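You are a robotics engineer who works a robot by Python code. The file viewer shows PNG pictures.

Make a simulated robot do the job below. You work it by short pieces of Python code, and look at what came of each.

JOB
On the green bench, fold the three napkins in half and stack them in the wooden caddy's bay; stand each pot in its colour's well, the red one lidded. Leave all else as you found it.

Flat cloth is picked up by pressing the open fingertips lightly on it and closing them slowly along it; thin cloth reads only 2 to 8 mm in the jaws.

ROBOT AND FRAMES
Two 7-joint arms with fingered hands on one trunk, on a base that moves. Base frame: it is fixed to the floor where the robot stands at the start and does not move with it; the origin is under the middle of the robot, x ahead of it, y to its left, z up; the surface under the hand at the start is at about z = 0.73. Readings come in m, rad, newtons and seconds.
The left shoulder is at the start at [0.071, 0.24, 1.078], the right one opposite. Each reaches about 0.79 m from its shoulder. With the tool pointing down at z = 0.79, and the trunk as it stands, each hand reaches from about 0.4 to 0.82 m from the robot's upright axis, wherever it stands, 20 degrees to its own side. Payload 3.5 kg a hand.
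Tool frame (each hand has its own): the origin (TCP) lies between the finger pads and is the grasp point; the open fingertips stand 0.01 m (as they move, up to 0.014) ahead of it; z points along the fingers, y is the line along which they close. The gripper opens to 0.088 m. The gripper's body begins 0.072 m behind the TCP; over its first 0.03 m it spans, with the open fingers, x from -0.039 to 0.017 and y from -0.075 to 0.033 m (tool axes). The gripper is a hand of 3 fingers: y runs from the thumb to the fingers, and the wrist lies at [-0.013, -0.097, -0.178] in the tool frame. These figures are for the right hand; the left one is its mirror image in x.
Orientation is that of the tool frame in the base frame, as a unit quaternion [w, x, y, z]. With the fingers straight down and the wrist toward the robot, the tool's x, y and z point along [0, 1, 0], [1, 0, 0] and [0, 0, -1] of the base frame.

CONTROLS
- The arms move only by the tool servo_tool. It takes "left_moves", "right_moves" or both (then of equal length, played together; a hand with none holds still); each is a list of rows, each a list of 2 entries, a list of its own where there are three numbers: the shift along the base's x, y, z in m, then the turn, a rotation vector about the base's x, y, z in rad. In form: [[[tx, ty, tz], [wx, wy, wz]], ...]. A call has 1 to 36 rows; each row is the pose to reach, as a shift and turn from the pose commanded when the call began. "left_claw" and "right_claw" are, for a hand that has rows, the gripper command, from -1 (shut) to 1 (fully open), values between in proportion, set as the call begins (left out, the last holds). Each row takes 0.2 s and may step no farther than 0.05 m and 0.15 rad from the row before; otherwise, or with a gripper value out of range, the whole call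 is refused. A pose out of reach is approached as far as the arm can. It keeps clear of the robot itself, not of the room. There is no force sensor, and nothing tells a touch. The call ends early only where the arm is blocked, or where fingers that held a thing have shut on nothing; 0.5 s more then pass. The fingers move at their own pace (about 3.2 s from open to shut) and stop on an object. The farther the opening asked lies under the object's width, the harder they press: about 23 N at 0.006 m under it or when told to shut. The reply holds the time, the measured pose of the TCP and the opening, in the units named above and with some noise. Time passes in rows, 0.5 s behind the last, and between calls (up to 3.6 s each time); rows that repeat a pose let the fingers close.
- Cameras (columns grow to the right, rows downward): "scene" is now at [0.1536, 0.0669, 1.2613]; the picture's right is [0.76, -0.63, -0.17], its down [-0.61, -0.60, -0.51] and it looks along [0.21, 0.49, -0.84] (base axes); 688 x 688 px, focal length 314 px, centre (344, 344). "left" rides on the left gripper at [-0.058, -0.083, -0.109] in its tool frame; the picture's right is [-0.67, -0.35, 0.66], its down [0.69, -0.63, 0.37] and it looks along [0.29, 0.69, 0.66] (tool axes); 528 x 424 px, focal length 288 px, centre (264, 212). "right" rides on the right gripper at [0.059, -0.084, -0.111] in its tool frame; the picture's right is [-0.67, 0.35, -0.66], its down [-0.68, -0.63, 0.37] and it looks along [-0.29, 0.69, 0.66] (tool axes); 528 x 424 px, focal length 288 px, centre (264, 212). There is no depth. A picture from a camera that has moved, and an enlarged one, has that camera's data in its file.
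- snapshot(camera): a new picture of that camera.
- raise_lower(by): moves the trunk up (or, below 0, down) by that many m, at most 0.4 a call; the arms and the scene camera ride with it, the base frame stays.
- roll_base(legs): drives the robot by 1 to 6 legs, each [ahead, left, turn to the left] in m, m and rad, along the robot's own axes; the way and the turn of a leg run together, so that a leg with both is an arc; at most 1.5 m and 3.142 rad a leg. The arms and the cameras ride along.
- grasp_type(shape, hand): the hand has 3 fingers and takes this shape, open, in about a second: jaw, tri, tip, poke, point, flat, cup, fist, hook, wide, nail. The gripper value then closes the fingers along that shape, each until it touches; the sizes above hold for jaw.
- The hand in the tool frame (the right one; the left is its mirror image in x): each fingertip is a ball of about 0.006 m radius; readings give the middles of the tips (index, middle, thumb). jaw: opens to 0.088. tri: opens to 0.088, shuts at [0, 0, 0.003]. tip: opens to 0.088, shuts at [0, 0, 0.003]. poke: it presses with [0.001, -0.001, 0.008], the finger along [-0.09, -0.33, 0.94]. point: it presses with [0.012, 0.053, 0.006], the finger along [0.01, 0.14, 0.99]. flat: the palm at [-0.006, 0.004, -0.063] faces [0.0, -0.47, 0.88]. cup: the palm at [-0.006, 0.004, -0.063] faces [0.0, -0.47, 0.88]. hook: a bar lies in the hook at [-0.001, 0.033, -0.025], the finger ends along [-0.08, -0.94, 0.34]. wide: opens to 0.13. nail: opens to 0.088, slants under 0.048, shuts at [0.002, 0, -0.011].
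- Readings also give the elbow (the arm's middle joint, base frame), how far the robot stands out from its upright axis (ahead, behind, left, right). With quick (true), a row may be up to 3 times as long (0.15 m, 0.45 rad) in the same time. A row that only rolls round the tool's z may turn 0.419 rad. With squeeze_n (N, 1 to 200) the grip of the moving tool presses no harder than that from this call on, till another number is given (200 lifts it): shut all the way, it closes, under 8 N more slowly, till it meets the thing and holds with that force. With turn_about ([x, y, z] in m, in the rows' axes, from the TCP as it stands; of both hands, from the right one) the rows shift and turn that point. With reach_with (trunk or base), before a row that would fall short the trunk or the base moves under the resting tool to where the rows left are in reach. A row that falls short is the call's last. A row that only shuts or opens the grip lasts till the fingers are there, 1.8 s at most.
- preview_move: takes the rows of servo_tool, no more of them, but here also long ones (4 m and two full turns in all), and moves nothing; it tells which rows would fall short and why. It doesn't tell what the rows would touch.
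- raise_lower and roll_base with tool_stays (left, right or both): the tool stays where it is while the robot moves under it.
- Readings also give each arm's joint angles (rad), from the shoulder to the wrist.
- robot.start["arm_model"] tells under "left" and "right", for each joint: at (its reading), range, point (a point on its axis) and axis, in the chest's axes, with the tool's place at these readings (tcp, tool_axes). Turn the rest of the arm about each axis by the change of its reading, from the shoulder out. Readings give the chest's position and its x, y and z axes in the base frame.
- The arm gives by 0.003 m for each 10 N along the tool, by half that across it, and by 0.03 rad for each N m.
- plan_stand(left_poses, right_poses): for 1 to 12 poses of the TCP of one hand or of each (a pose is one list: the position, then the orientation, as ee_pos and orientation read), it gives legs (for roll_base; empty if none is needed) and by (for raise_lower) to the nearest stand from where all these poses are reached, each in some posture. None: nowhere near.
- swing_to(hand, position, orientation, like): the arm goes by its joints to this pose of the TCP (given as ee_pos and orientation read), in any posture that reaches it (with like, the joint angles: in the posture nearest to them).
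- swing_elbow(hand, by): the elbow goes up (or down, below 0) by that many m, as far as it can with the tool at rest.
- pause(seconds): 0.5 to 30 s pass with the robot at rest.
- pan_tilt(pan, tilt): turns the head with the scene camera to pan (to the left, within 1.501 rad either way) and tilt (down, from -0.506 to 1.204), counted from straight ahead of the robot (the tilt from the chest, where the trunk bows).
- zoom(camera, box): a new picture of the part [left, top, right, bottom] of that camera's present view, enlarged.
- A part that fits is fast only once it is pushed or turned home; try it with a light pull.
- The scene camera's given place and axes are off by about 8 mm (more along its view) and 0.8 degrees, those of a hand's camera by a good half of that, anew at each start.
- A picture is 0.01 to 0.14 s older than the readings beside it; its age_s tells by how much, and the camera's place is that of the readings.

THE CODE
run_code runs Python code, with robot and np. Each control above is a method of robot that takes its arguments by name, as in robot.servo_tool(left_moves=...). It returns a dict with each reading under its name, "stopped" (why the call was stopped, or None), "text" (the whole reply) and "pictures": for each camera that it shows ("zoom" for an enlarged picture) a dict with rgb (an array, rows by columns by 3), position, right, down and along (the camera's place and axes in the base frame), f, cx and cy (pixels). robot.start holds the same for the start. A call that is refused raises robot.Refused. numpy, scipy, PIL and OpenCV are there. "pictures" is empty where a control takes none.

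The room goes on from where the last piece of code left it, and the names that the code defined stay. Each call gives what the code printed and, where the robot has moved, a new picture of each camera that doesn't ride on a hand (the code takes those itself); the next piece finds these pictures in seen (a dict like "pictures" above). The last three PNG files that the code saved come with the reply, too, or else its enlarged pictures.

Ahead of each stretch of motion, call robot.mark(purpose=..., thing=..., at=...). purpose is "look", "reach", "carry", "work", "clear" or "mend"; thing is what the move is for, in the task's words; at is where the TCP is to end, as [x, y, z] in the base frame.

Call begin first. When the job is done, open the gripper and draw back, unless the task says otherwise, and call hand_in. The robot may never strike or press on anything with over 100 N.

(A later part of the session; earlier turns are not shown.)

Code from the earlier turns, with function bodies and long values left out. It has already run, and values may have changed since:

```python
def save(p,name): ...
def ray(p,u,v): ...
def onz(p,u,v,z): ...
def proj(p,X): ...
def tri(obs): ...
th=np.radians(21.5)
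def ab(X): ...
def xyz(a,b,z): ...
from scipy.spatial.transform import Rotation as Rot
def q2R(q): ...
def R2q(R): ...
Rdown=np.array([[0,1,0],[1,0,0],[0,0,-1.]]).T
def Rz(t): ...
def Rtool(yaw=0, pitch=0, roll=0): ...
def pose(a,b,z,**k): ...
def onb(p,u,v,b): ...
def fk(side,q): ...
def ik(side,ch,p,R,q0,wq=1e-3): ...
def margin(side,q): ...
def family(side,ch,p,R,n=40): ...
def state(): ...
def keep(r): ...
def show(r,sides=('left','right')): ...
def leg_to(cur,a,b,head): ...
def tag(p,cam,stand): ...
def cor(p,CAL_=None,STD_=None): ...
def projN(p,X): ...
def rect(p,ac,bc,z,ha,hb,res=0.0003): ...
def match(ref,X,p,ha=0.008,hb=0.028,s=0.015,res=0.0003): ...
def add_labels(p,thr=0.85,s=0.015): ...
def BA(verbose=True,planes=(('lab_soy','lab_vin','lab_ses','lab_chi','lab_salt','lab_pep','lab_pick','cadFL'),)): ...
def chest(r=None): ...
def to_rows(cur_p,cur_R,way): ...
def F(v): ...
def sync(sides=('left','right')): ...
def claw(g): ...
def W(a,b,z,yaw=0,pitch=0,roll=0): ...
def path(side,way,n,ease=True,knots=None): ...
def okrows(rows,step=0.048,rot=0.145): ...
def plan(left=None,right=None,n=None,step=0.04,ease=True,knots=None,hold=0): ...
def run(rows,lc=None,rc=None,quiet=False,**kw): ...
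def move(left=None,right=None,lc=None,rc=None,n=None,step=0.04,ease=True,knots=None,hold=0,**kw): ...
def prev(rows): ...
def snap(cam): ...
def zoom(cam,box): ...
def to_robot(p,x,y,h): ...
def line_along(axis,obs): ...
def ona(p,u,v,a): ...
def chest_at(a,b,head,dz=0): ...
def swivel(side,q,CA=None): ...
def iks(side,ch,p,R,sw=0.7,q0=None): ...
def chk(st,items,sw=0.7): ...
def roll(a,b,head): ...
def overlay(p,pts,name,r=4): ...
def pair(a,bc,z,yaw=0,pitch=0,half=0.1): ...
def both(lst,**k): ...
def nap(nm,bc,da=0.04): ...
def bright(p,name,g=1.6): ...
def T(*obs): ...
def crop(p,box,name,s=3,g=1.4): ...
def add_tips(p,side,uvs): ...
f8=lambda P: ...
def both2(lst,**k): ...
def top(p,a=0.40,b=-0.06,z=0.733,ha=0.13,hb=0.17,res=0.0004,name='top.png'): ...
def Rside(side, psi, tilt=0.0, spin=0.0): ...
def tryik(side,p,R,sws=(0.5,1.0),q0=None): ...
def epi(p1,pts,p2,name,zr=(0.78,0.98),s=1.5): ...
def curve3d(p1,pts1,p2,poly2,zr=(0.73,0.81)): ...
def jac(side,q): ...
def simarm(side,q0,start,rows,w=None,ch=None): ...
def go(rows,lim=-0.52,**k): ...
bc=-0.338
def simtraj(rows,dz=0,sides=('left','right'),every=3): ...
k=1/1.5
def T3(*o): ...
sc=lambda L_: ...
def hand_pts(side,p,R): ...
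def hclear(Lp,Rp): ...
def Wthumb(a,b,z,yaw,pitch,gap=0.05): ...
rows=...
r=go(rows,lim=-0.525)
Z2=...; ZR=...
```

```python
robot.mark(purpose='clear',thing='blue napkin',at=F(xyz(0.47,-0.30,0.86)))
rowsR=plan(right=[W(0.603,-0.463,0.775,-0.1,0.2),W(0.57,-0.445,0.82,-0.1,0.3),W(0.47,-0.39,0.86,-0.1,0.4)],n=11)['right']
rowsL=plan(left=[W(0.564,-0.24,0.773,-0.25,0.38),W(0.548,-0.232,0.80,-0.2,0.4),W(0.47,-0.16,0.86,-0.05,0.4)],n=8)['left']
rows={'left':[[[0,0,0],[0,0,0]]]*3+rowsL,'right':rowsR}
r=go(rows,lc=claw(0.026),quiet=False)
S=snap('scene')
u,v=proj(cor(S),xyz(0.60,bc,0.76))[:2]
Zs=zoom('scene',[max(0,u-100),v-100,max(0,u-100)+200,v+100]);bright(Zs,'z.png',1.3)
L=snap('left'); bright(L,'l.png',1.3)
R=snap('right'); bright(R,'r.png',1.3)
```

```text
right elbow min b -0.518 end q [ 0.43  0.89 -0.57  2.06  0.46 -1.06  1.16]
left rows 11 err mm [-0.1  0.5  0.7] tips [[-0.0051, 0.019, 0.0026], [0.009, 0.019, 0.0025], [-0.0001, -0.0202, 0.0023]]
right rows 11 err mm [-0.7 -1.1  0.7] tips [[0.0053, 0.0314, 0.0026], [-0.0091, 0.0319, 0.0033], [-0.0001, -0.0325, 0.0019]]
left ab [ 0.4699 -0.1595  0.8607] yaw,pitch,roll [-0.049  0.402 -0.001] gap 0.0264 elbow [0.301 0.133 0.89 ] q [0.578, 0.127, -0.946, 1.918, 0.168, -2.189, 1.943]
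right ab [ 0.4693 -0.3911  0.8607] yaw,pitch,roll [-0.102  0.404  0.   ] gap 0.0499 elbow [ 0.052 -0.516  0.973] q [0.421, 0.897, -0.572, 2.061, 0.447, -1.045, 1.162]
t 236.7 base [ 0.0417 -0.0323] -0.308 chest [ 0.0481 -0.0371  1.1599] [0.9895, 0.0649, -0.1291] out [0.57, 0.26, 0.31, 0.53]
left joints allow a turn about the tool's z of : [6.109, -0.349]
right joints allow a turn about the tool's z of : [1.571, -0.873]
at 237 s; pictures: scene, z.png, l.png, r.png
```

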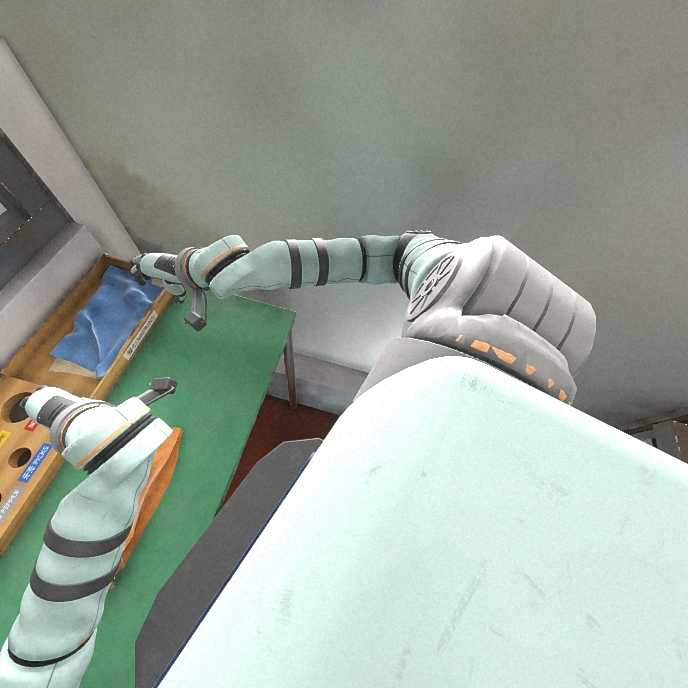

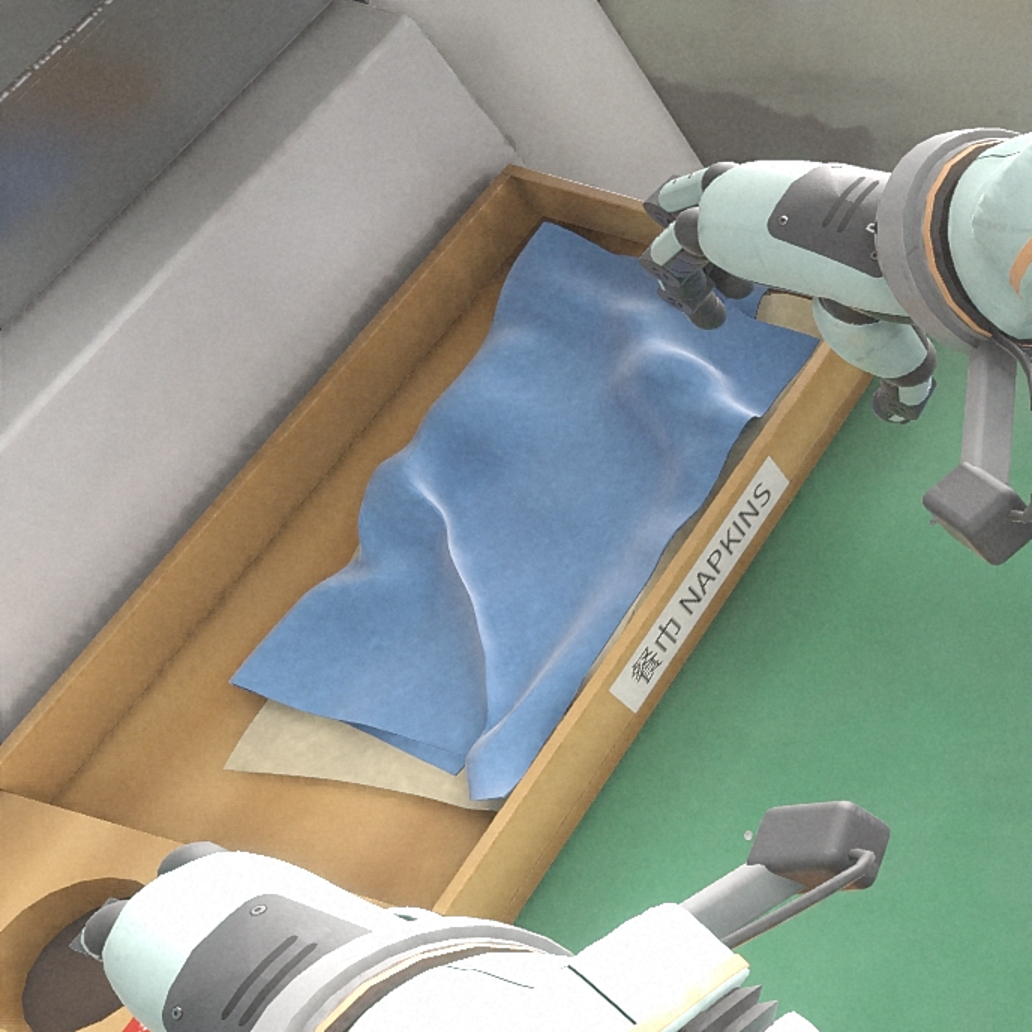

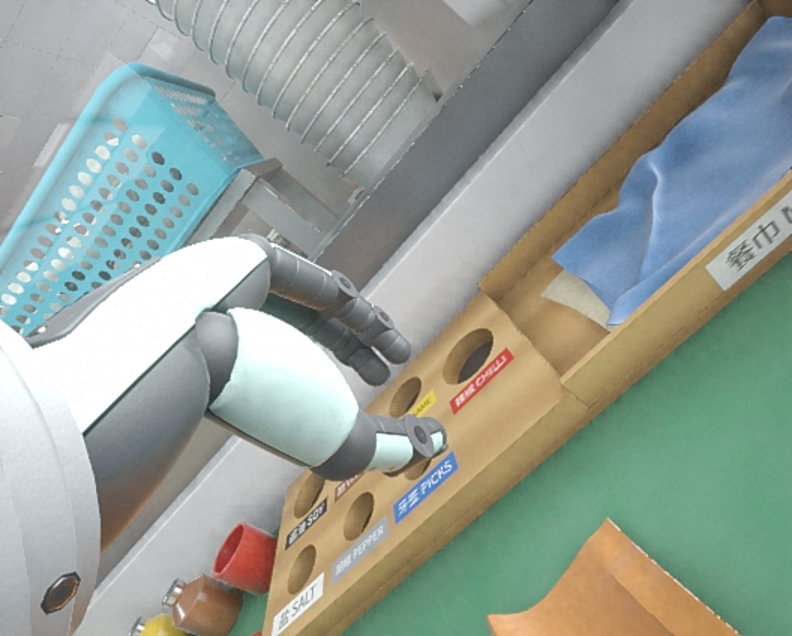

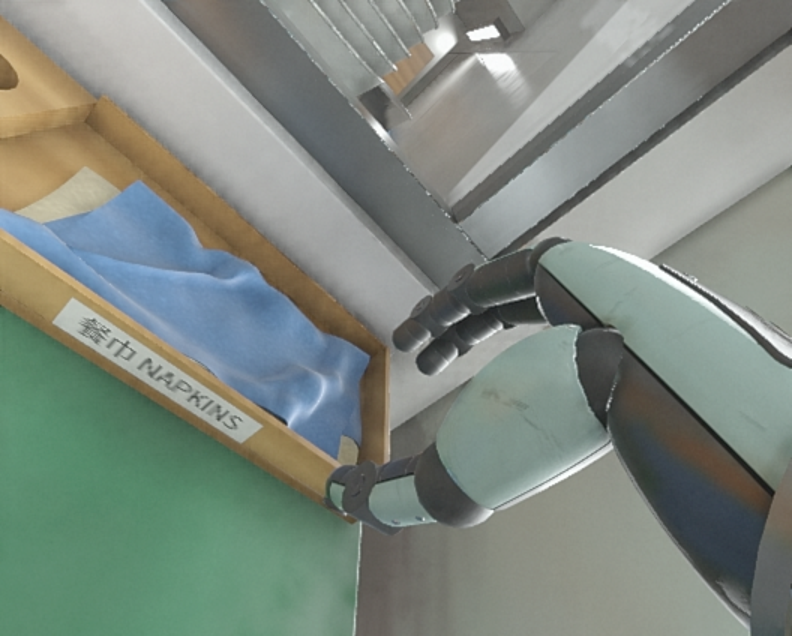

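```python
pc=cor(Zs)
for n_,(u,v,z) in dict(hemL=(457,774,0.745),topL=(470,799,0.752),topL2=(503,797,0.752),foldL=(230,682,0.742),foldR=(543,222,0.742),topR=(820,339,0.748),hemR=(770,288,0.738),beigeFL=(224,768,0.738)).items(): print(n_,np.round(ab(onz(pc,u*k,v*k,z)),3))
top(Zs,0.61,-0.345,0.745,0.11,0.17,0.0004,'top.png')
ZL=zoom('left',[330,130,470,250]);bright(ZL,'zl.png',1.4)
ZR=zoom('right',[170,215,270,330]);bright(ZR,'zr.png',1.4)
```

```text
hemL [ 0.569 -0.242  0.745]
topL [ 0.554 -0.234  0.752]
topL2 [ 0.544 -0.238  0.752]
foldL [ 0.667 -0.25   0.742]
foldR [ 0.695 -0.478  0.742]
topR [ 0.551 -0.459  0.748]
hemR [ 0.592 -0.482  0.738]
beigeFL [ 0.65  -0.221  0.738]
at 237 s; pictures: top.png, zl.png, zr.png
```

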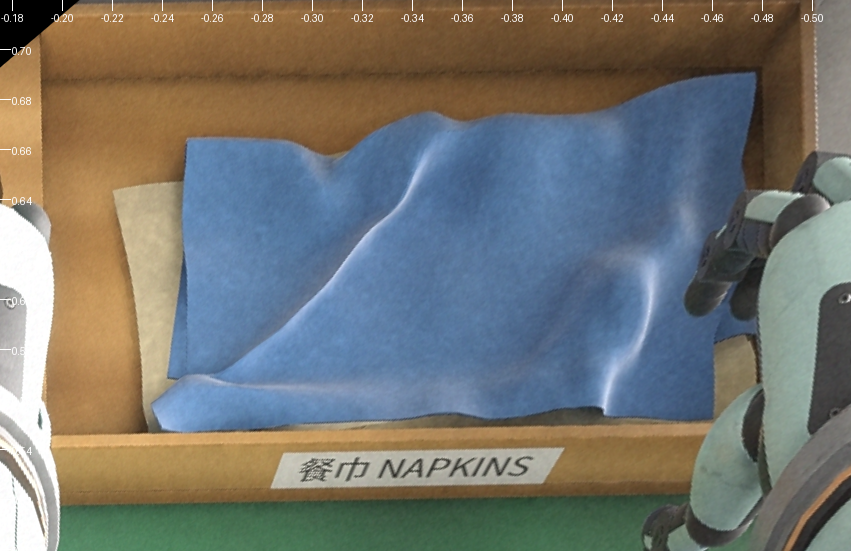

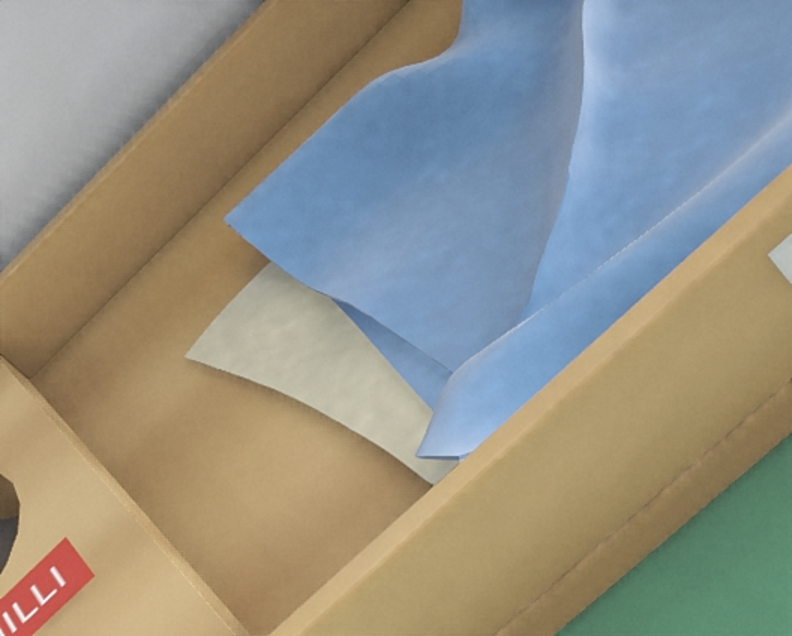

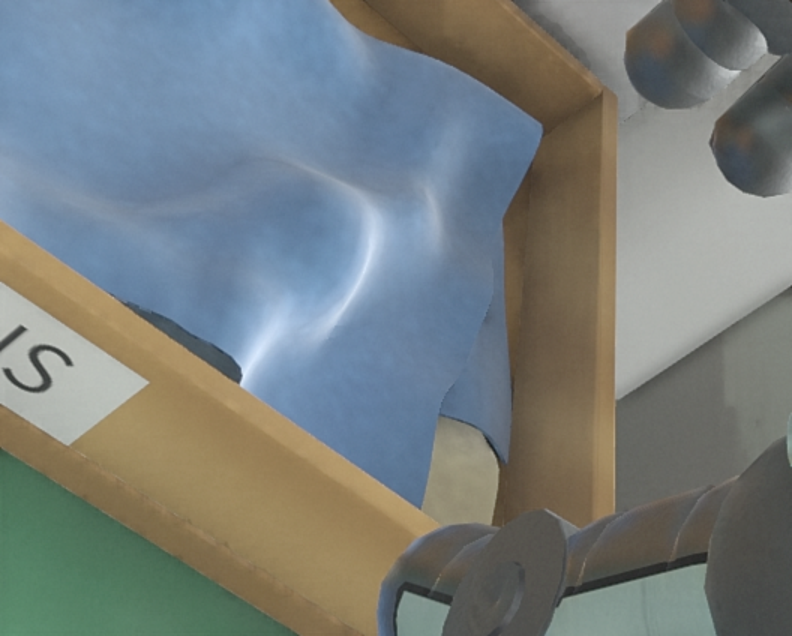

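```python
u,v=proj(cor(S),xyz(0.585,-0.43,0.75))[:2]
Z2=zoom('scene',[u-30,v-30,u+30,v+30]);bright(Z2,'z2.png',1.4)
ZL2=zoom('left',[440,0,528,130]);bright(ZL2,'zl.png',1.4)
print(ab(np.array(ZR['position'])),ab(np.array(ZL2['position'])),ab(np.array(Z2['position'])))
```

```text
[ 0.3546 -0.3203  0.9293] [ 0.3481 -0.2127  0.9289] [ 0.1095 -0.1236  1.3396]
at 237 s; pictures: z2.png, zl.png
```

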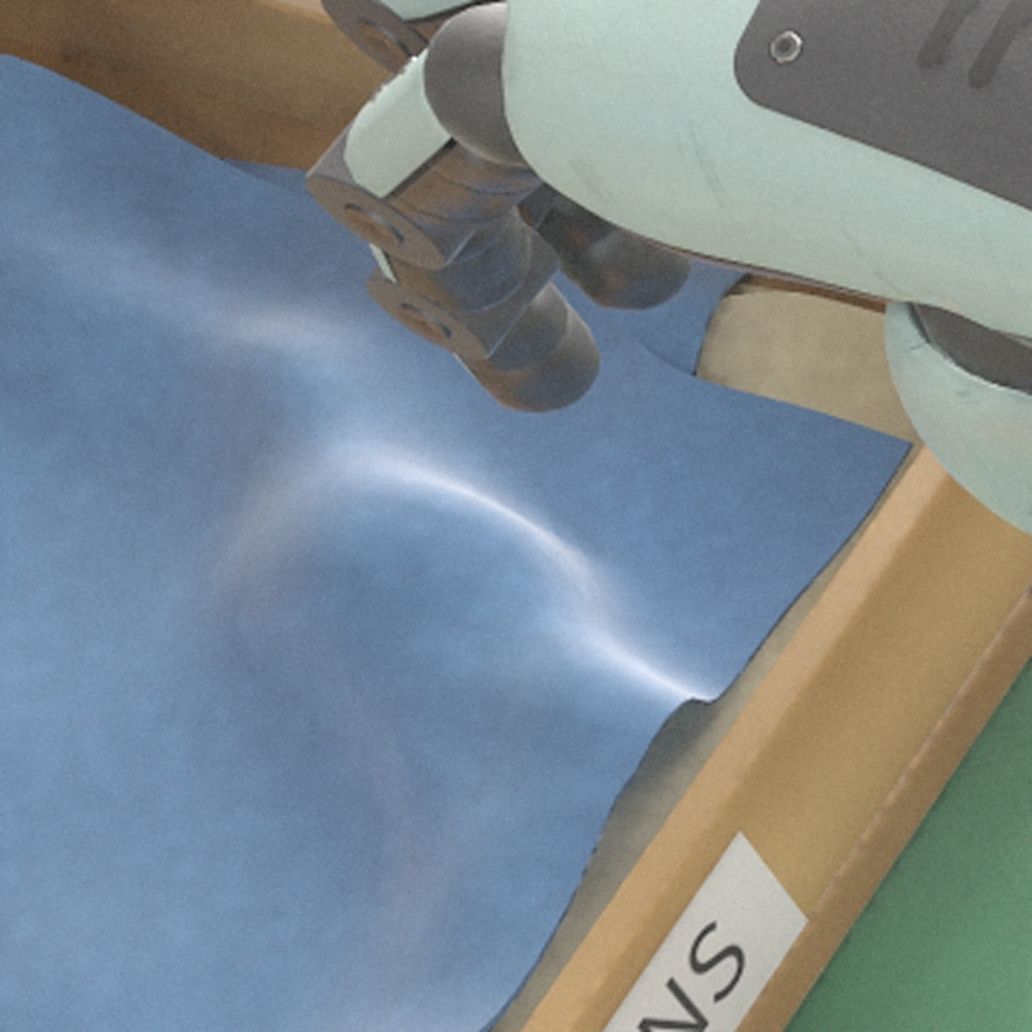

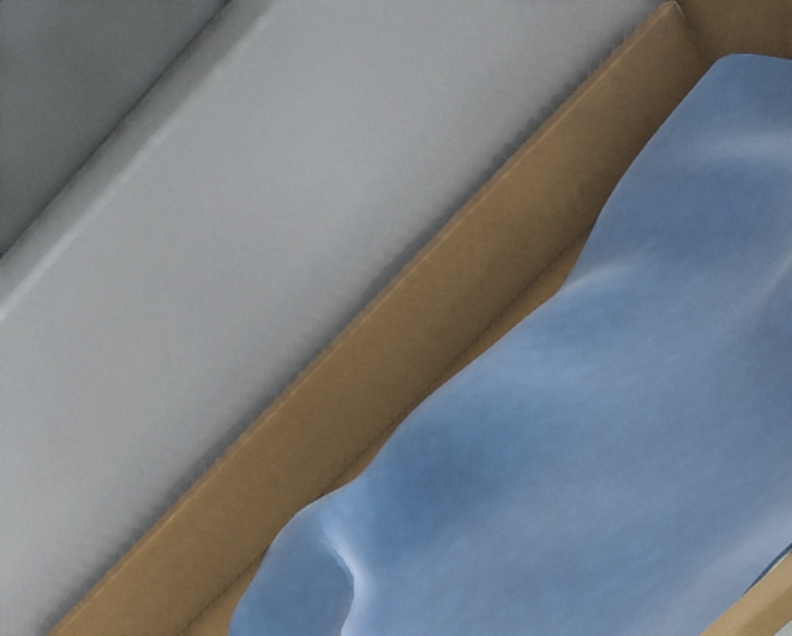

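```python
u,v=proj(cor(S),xyz(0.565,-0.255,0.755))[:2]
Z2=zoom('scene',[u-26,v-26,u+26,v+26]);bright(Z2,'z2.png',1.4)
ZL=zoom('left',[385,165,465,229]);bright(ZL,'zl.png',1.4)
ZR=zoom('right',[0,120,90,200]);bright(ZR,'zr.png',1.4)
```

```text
at 237 s; pictures: z2.png, zl.png, zr.png
```

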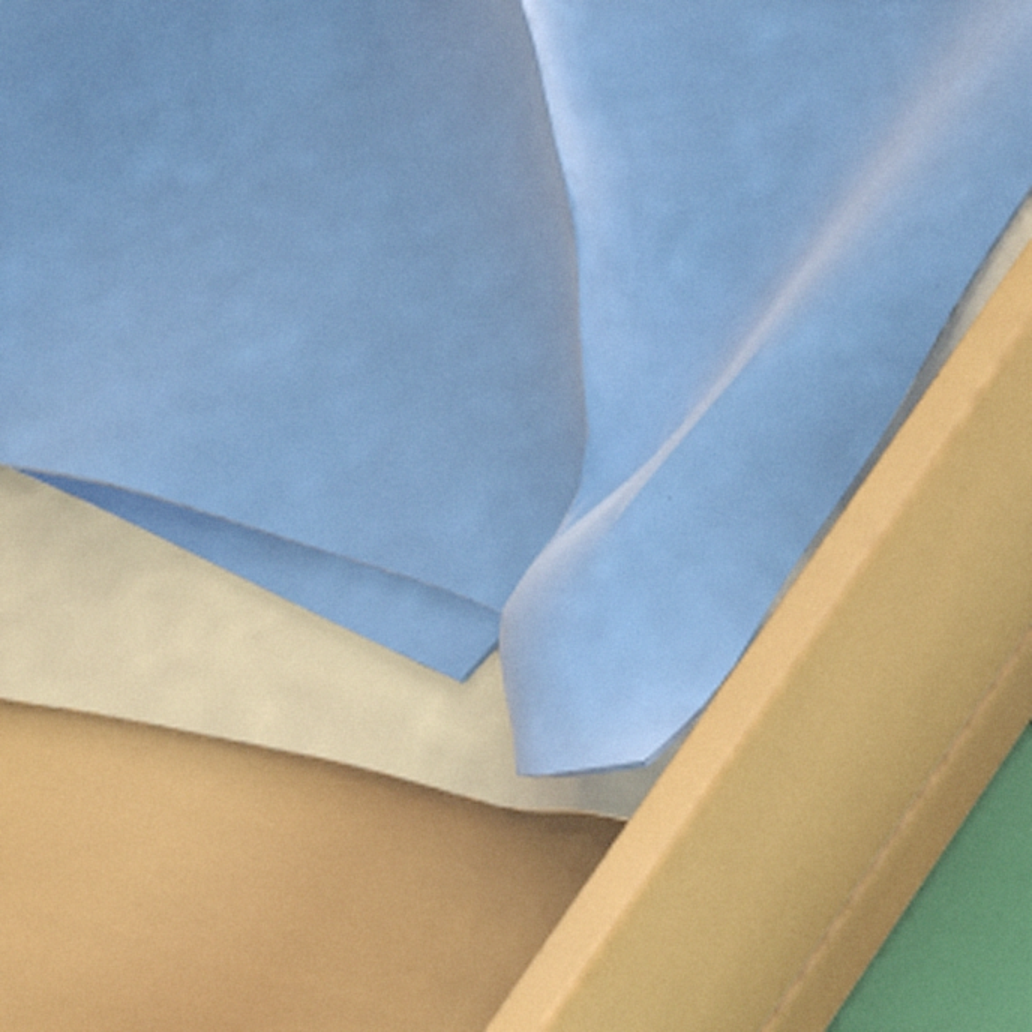

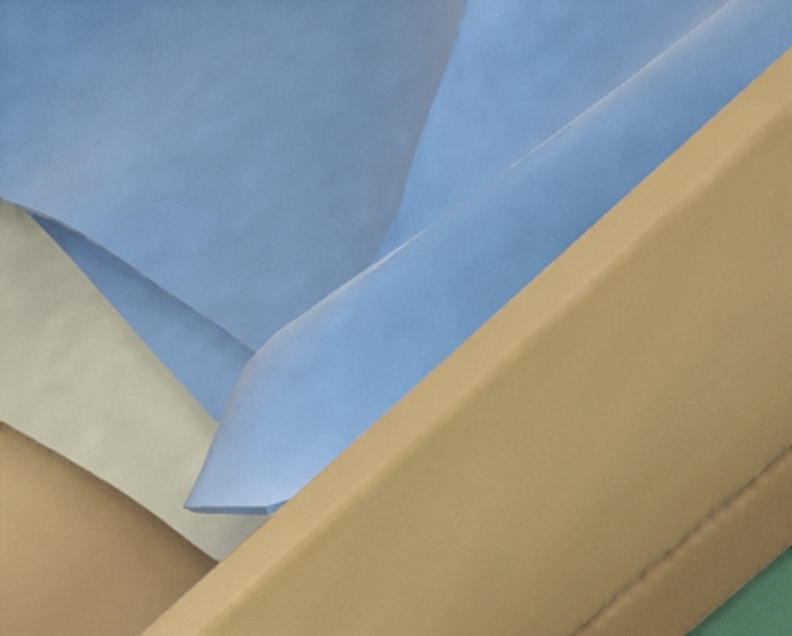

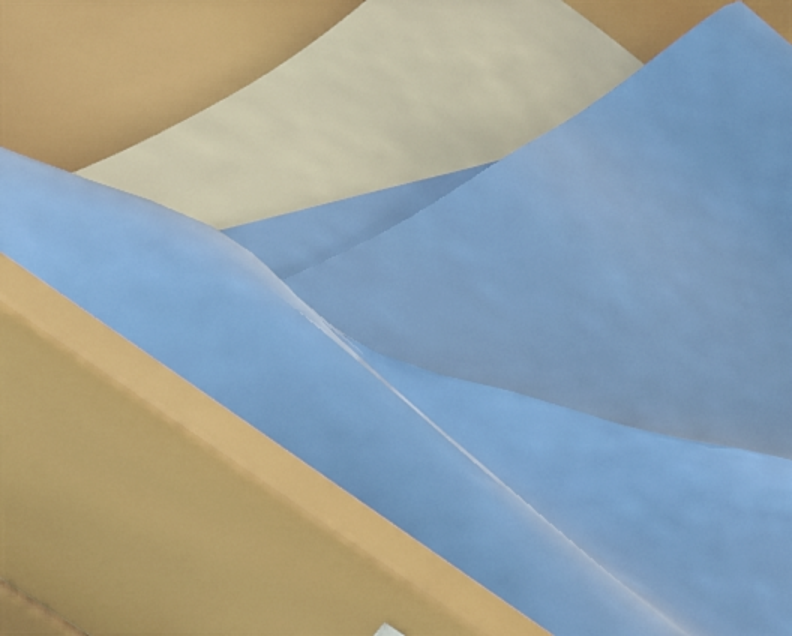

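```python
def two_tip(thumb,yaw,roll,g,zm):
    # pose with thumb tip at thumb and middle tip at height zm
    t=np.array([0.0,-(g/2+0.007),0.0025]);m=np.array([-0.009,g/2+0.007,0.0033]);ix=np.array([0.0053,g/2+0.007,0.0027])
    best=None
    for p in np.arange(-0.2,0.2,0.002):
        R_=Rz(th+yaw)@Rot.from_rotvec([0,-p,0]).as_matrix()@Rot.from_rotvec([roll,0,0]).as_matrix()@Rdown
        P_=xyz(*thumb)-R_@t;e=abs((P_+R_@m)[2]-zm)
        if best is None or e<best[0]: best=(e,p,P_,R_)
    e,p,P_,R_=best;print('pitch',round(p,3),'middle',ab(P_+R_@m),'index',ab(P_+R_@ix));return P_,R_
Pt,Rt=two_tip((0.5625,-0.451,0.7455),-0.24,0.22,0.044,0.7452)
robot.mark(purpose='mend',thing='blue napkin',at=F(Pt))
rows=plan(right=[(Pt+xyz(-0.03,0.01,0.06),Rtool(-0.2,0.15,0.15)),(Pt+[0,0,0.022],Rt),(Pt+[0,0,0.007],Rt)],n=9)
simtraj(rows,0,('right',),2)
r=go(rows,rc=claw(0.044),lim=-0.53)
if r:
    ZR=zoom('right',[170,160,370,360]);bright(ZR,'zr.png',1.4)
    S=snap('scene');u,v=proj(cor(S),xyz(0.585,-0.45,0.755))[:2]
    Z2=zoom('scene',[u-26,v-26,u+26,v+26]);bright(Z2,'z2.png',1.4)
```

```text
pitch 0.042 middle [ 0.6169 -0.4732  0.7452] index [ 0.62   -0.4597  0.7489]
right 0 [ 0.481 -0.399  0.857] [ 0.47  0.9  -0.58  2.    0.52 -1.04  1.15] [ 0.063 -0.521  0.977] m 0.51
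right 2 [ 0.514 -0.423  0.843] [ 0.59  0.89 -0.62  1.8   0.67 -0.99  1.08] [ 0.095 -0.521  0.988] m 0.71
right 4 [ 0.551 -0.444  0.817] [ 0.74  0.83 -0.69  1.51  0.87 -0.91  0.94] [ 0.136 -0.512  0.999] m 1.0
right 6 [ 0.585 -0.457  0.785] [ 0.88  0.72 -0.76  1.13  1.14 -0.83  0.68] [ 0.184 -0.488  1.007] m 1.1
right 8 [ 0.59  -0.458  0.756] [ 0.9   0.65 -0.77  0.98  1.19 -0.75  0.56] [ 0.197 -0.472  1.   ] m 0.94
right elbow min b -0.522 end q [ 0.9   0.65 -0.77  0.98  1.19 -0.75  0.56]
right rows 9 err mm [-0.6 -1.5  0. ] tips [[0.0048, 0.0276, 0.0026], [-0.0084, 0.0282, 0.0021], [-0.0004, -0.0281, 0.0026]]
right ab [ 0.5898 -0.4599  0.7562] yaw,pitch,roll [-0.24   0.042  0.217] gap 0.0436 elbow [ 0.197 -0.47   1.002] q [0.904, 0.656, -0.784, 0.976, 1.19, -0.74, 0.557]
t 238.9 base [ 0.0417 -0.0323] -0.308 chest [ 0.0485 -0.0367  1.16  ] [0.9895, 0.0649, -0.1292] out [0.71, 0.26, 0.31, 0.44]
right joints allow a turn about the tool's z of : [1.396, 0.0]
at 239 s; pictures: scene, zr.png, z2.png
```

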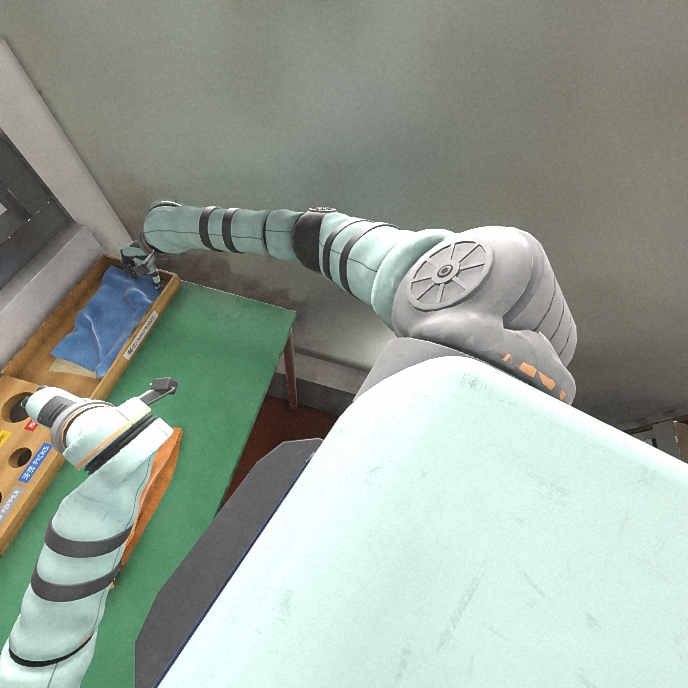

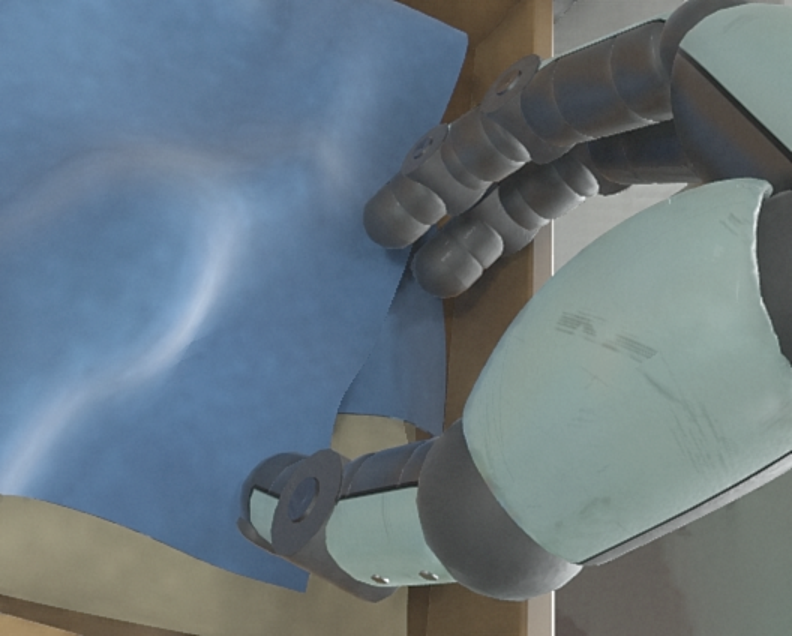

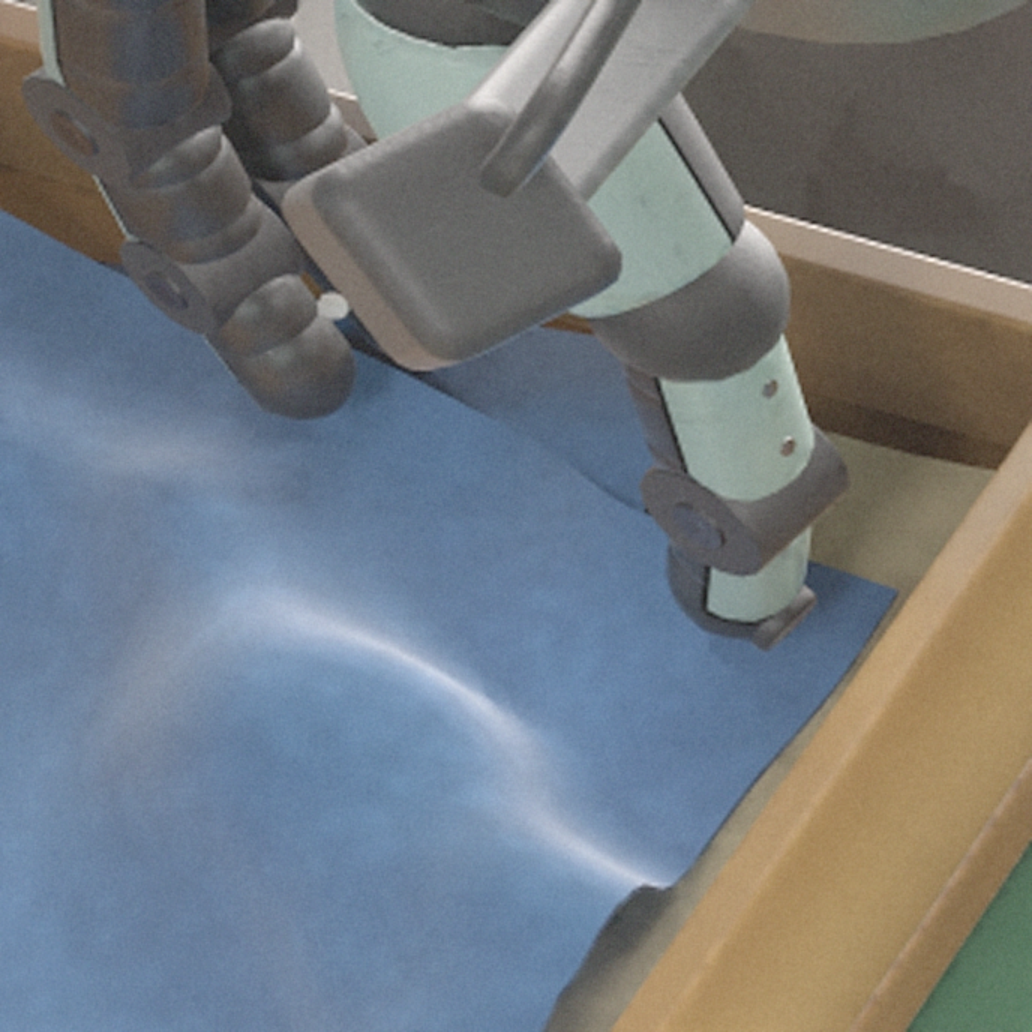

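```python
robot.mark(purpose='mend',thing='blue napkin',at=F(Pt))
r=go(plan(right=[(Pt-[0,0,0.0005],Rt)],n=2),lim=-0.53)
r=run({'right':[[[0,0,0],[0,0,0]]]*3},rc=claw(0.013))
ZR=zoom('right',[170,160,370,360]);bright(ZR,'zr0.png',1.4)
rows=plan(right=[(Pt+[0,0,0.025],Rt),(Pt+xyz(-0.05,0.02,0.075),Rtool(-0.2,0.25,0.05))],n=6)
r=go(rows,lim=-0.53,quiet=True)
ZR=zoom('right',[120,200,320,400]);bright(ZR,'zr.png',1.4)
S=snap('scene');u,v=proj(cor(S),xyz(0.60,bc,0.76))[:2]
Zs=zoom('scene',[max(0,u-100),v-100,max(0,u-100)+200,v+100]);bright(Zs,'z.png',1.3)
```

```text
right elbow min b -0.471 end q [ 0.9   0.64 -0.79  0.94  1.2  -0.72  0.53]
right rows 2 err mm [-0.5 -0.2  1.7] tips [[0.0048, 0.0276, 0.0026], [-0.0084, 0.0282, 0.0021], [-0.0004, -0.0281, 0.0026]]
right ab [ 0.59   -0.4586  0.7504] yaw,pitch,roll [-0.239  0.042  0.214] gap 0.0436 elbow [ 0.2   -0.467  1.   ] q [0.902, 0.642, -0.785, 0.951, 1.19, -0.724, 0.539]
t 239.8 base [ 0.0417 -0.0323] -0.308 chest [ 0.0481 -0.0365  1.16  ] [0.9896, 0.0649, -0.1287] out [0.71, 0.26, 0.31, 0.44]
right joints allow a turn about the tool's z of : [1.222, 0.0]
right rows 3 err mm [-0.5 -1.2  0.6] tips [[0.0048, 0.0077, 0.0027], [-0.0093, 0.0078, 0.0017], [-0.0004, -0.0078, 0.0007]]
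right ab [ 0.5899 -0.4596  0.7493] yaw,pitch,roll [-0.24   0.042  0.215] gap 0.0097 elbow [ 0.2   -0.467  0.999] q [0.902, 0.641, -0.785, 0.948, 1.19, -0.723, 0.536]
t 241.7 base [ 0.0417 -0.0323] -0.308 chest [ 0.0483 -0.0369  1.16  ] [0.9895, 0.0649, -0.1291] out [0.7, 0.26, 0.31, 0.44]
right joints allow a turn about the tool's z of : [1.222, 0.0]
right elbow min b -0.514 end q [ 0.69  0.85 -0.7   1.63  0.68 -0.96  1.08]
right joints allow a turn about the tool's z of : [2.269, -0.524]
at 244 s; pictures: scene, zr0.png, zr.png, z.png
```

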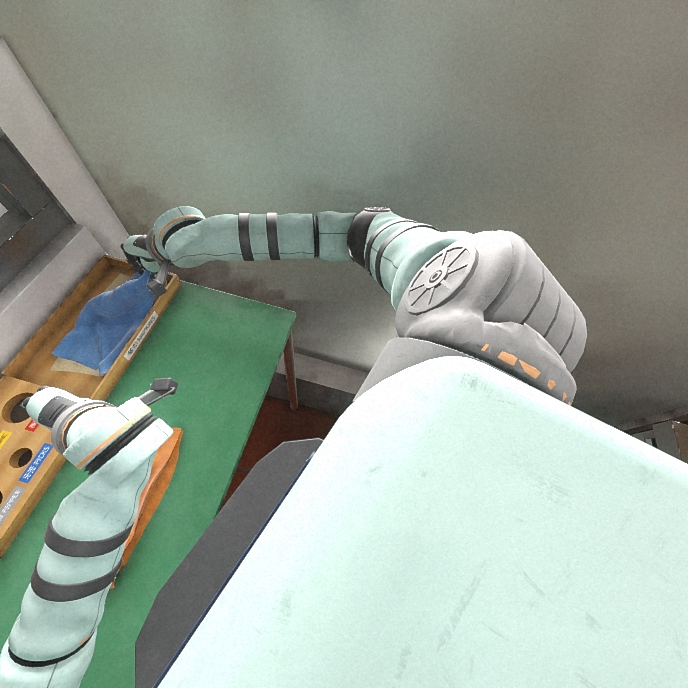

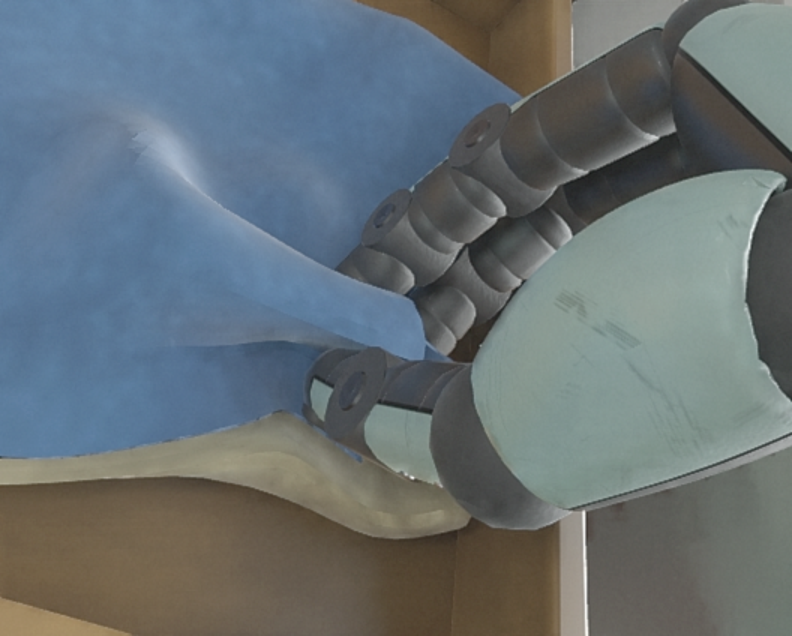

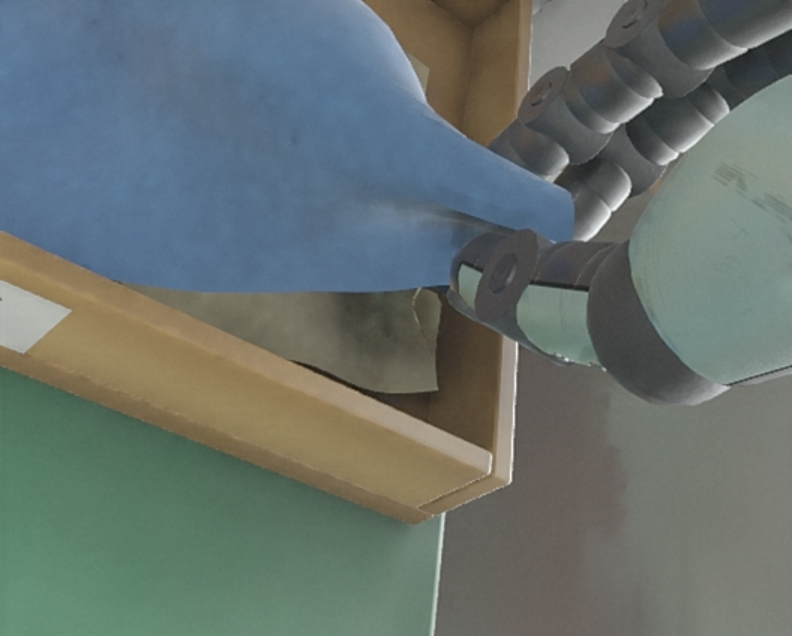

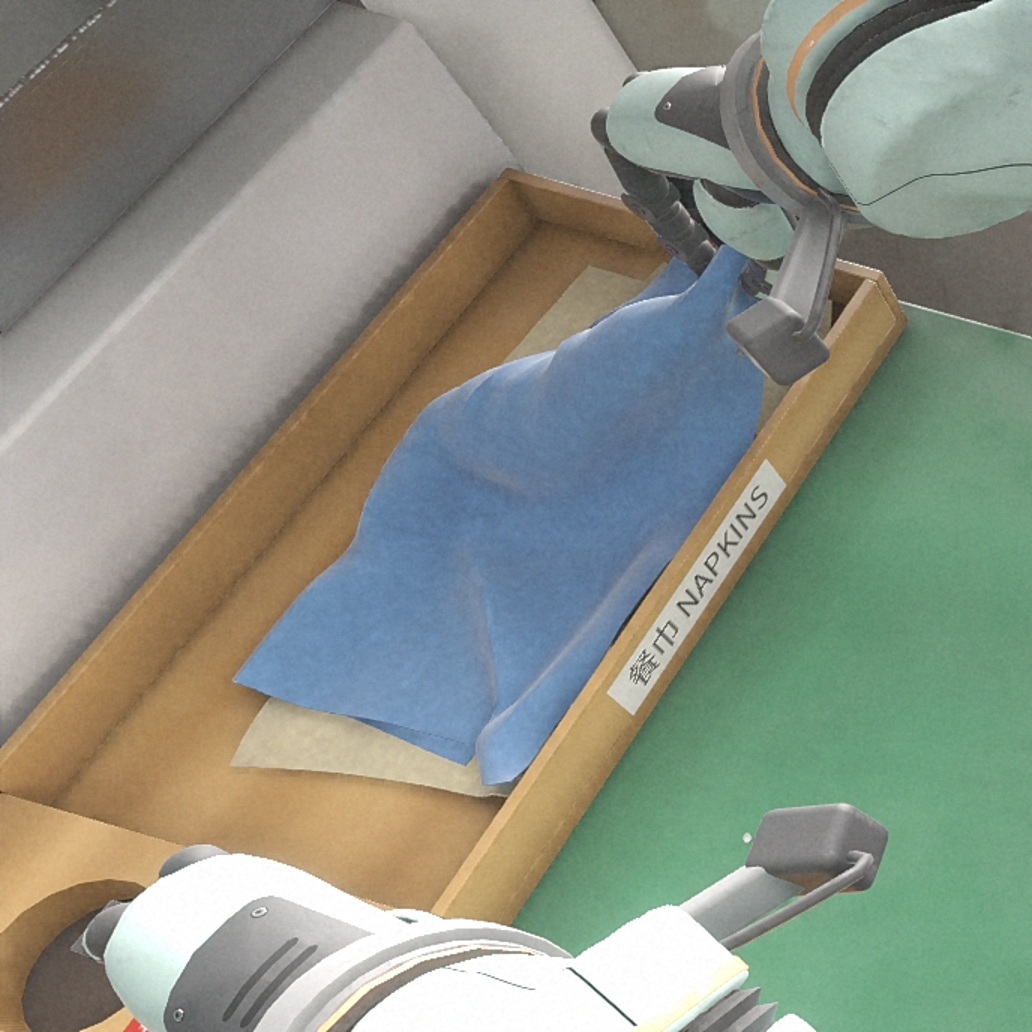

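```python
print(state()['right_finger_gap'],state()['right_fingertips'])
u,v=proj(cor(S),xyz(0.59,-0.44,0.78))[:2]
Z2=zoom('scene',[u-40,v-40,u+40,v+40]);bright(Z2,'z2.png',1.5)
L=snap('left'); bright(L,'l.png',1.3)
ZR=zoom('right',[190,215,310,345]);bright(ZR,'zr.png',1.8)
```

```text
0.0075 [[0.0043, 0.0086, 0.0045], [-0.0093, 0.0101, 0.0034], [0.0003, -0.0105, 0.002]]
at 244 s; pictures: z2.png, l.png, zr.png
```

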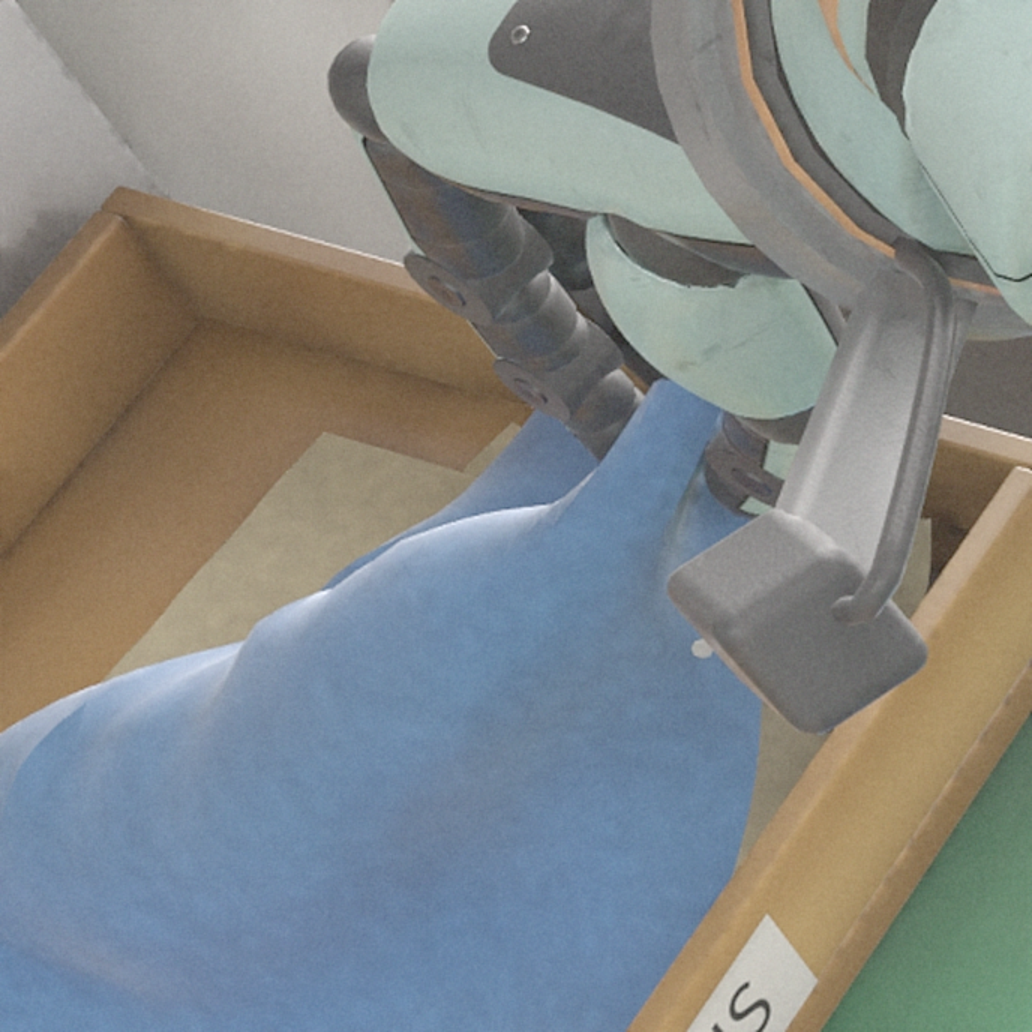

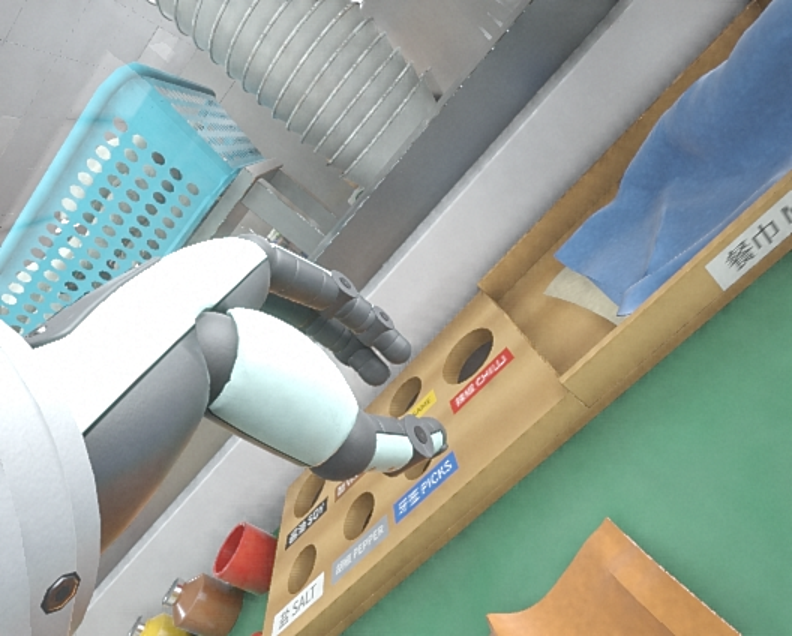

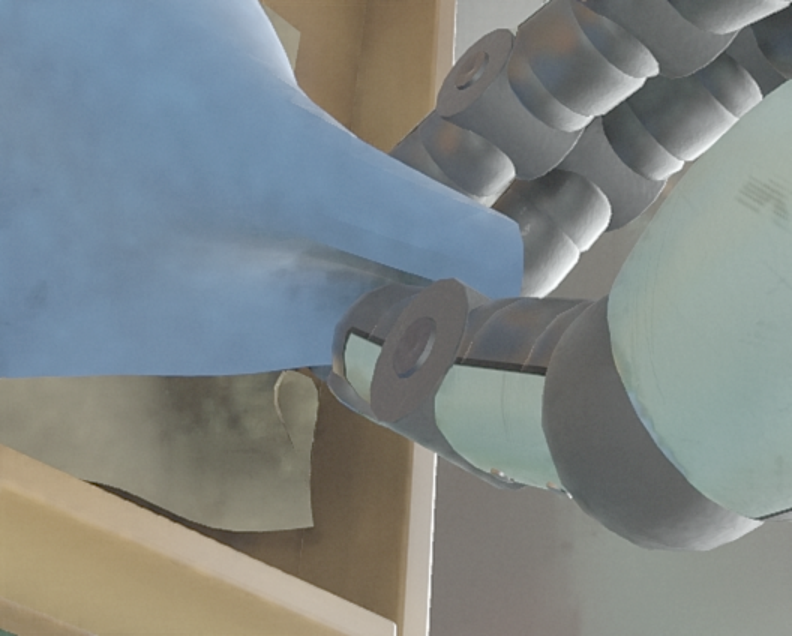

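```python
rows=plan(right=[W(0.59,-0.436,0.824,-0.15,0.3),W(0.642,-0.43,0.814,-0.1,0.35),W(0.612,-0.446,0.785,-0.15,0.3),W(0.586,-0.461,0.762,-0.2,0.2)],n=11)
r=go(rows,lim=-0.53,quiet=True)
ZR=snap('right');bright(ZR,'zr.png',1.4)
S=snap('scene');u,v=proj(cor(S),xyz(0.60,bc,0.76))[:2]
Zs=zoom('scene',[max(0,u-100),v-100,max(0,u-100)+200,v+100]);bright(Zs,'z.png',1.3)
```

```text
right elbow min b -0.511 end q [ 0.83  0.69 -0.82  1.18  0.67 -0.73  0.89]
right joints allow a turn about the tool's z of : [1.571, -0.349]
at 247 s; pictures: scene, zr.png, z.png
```

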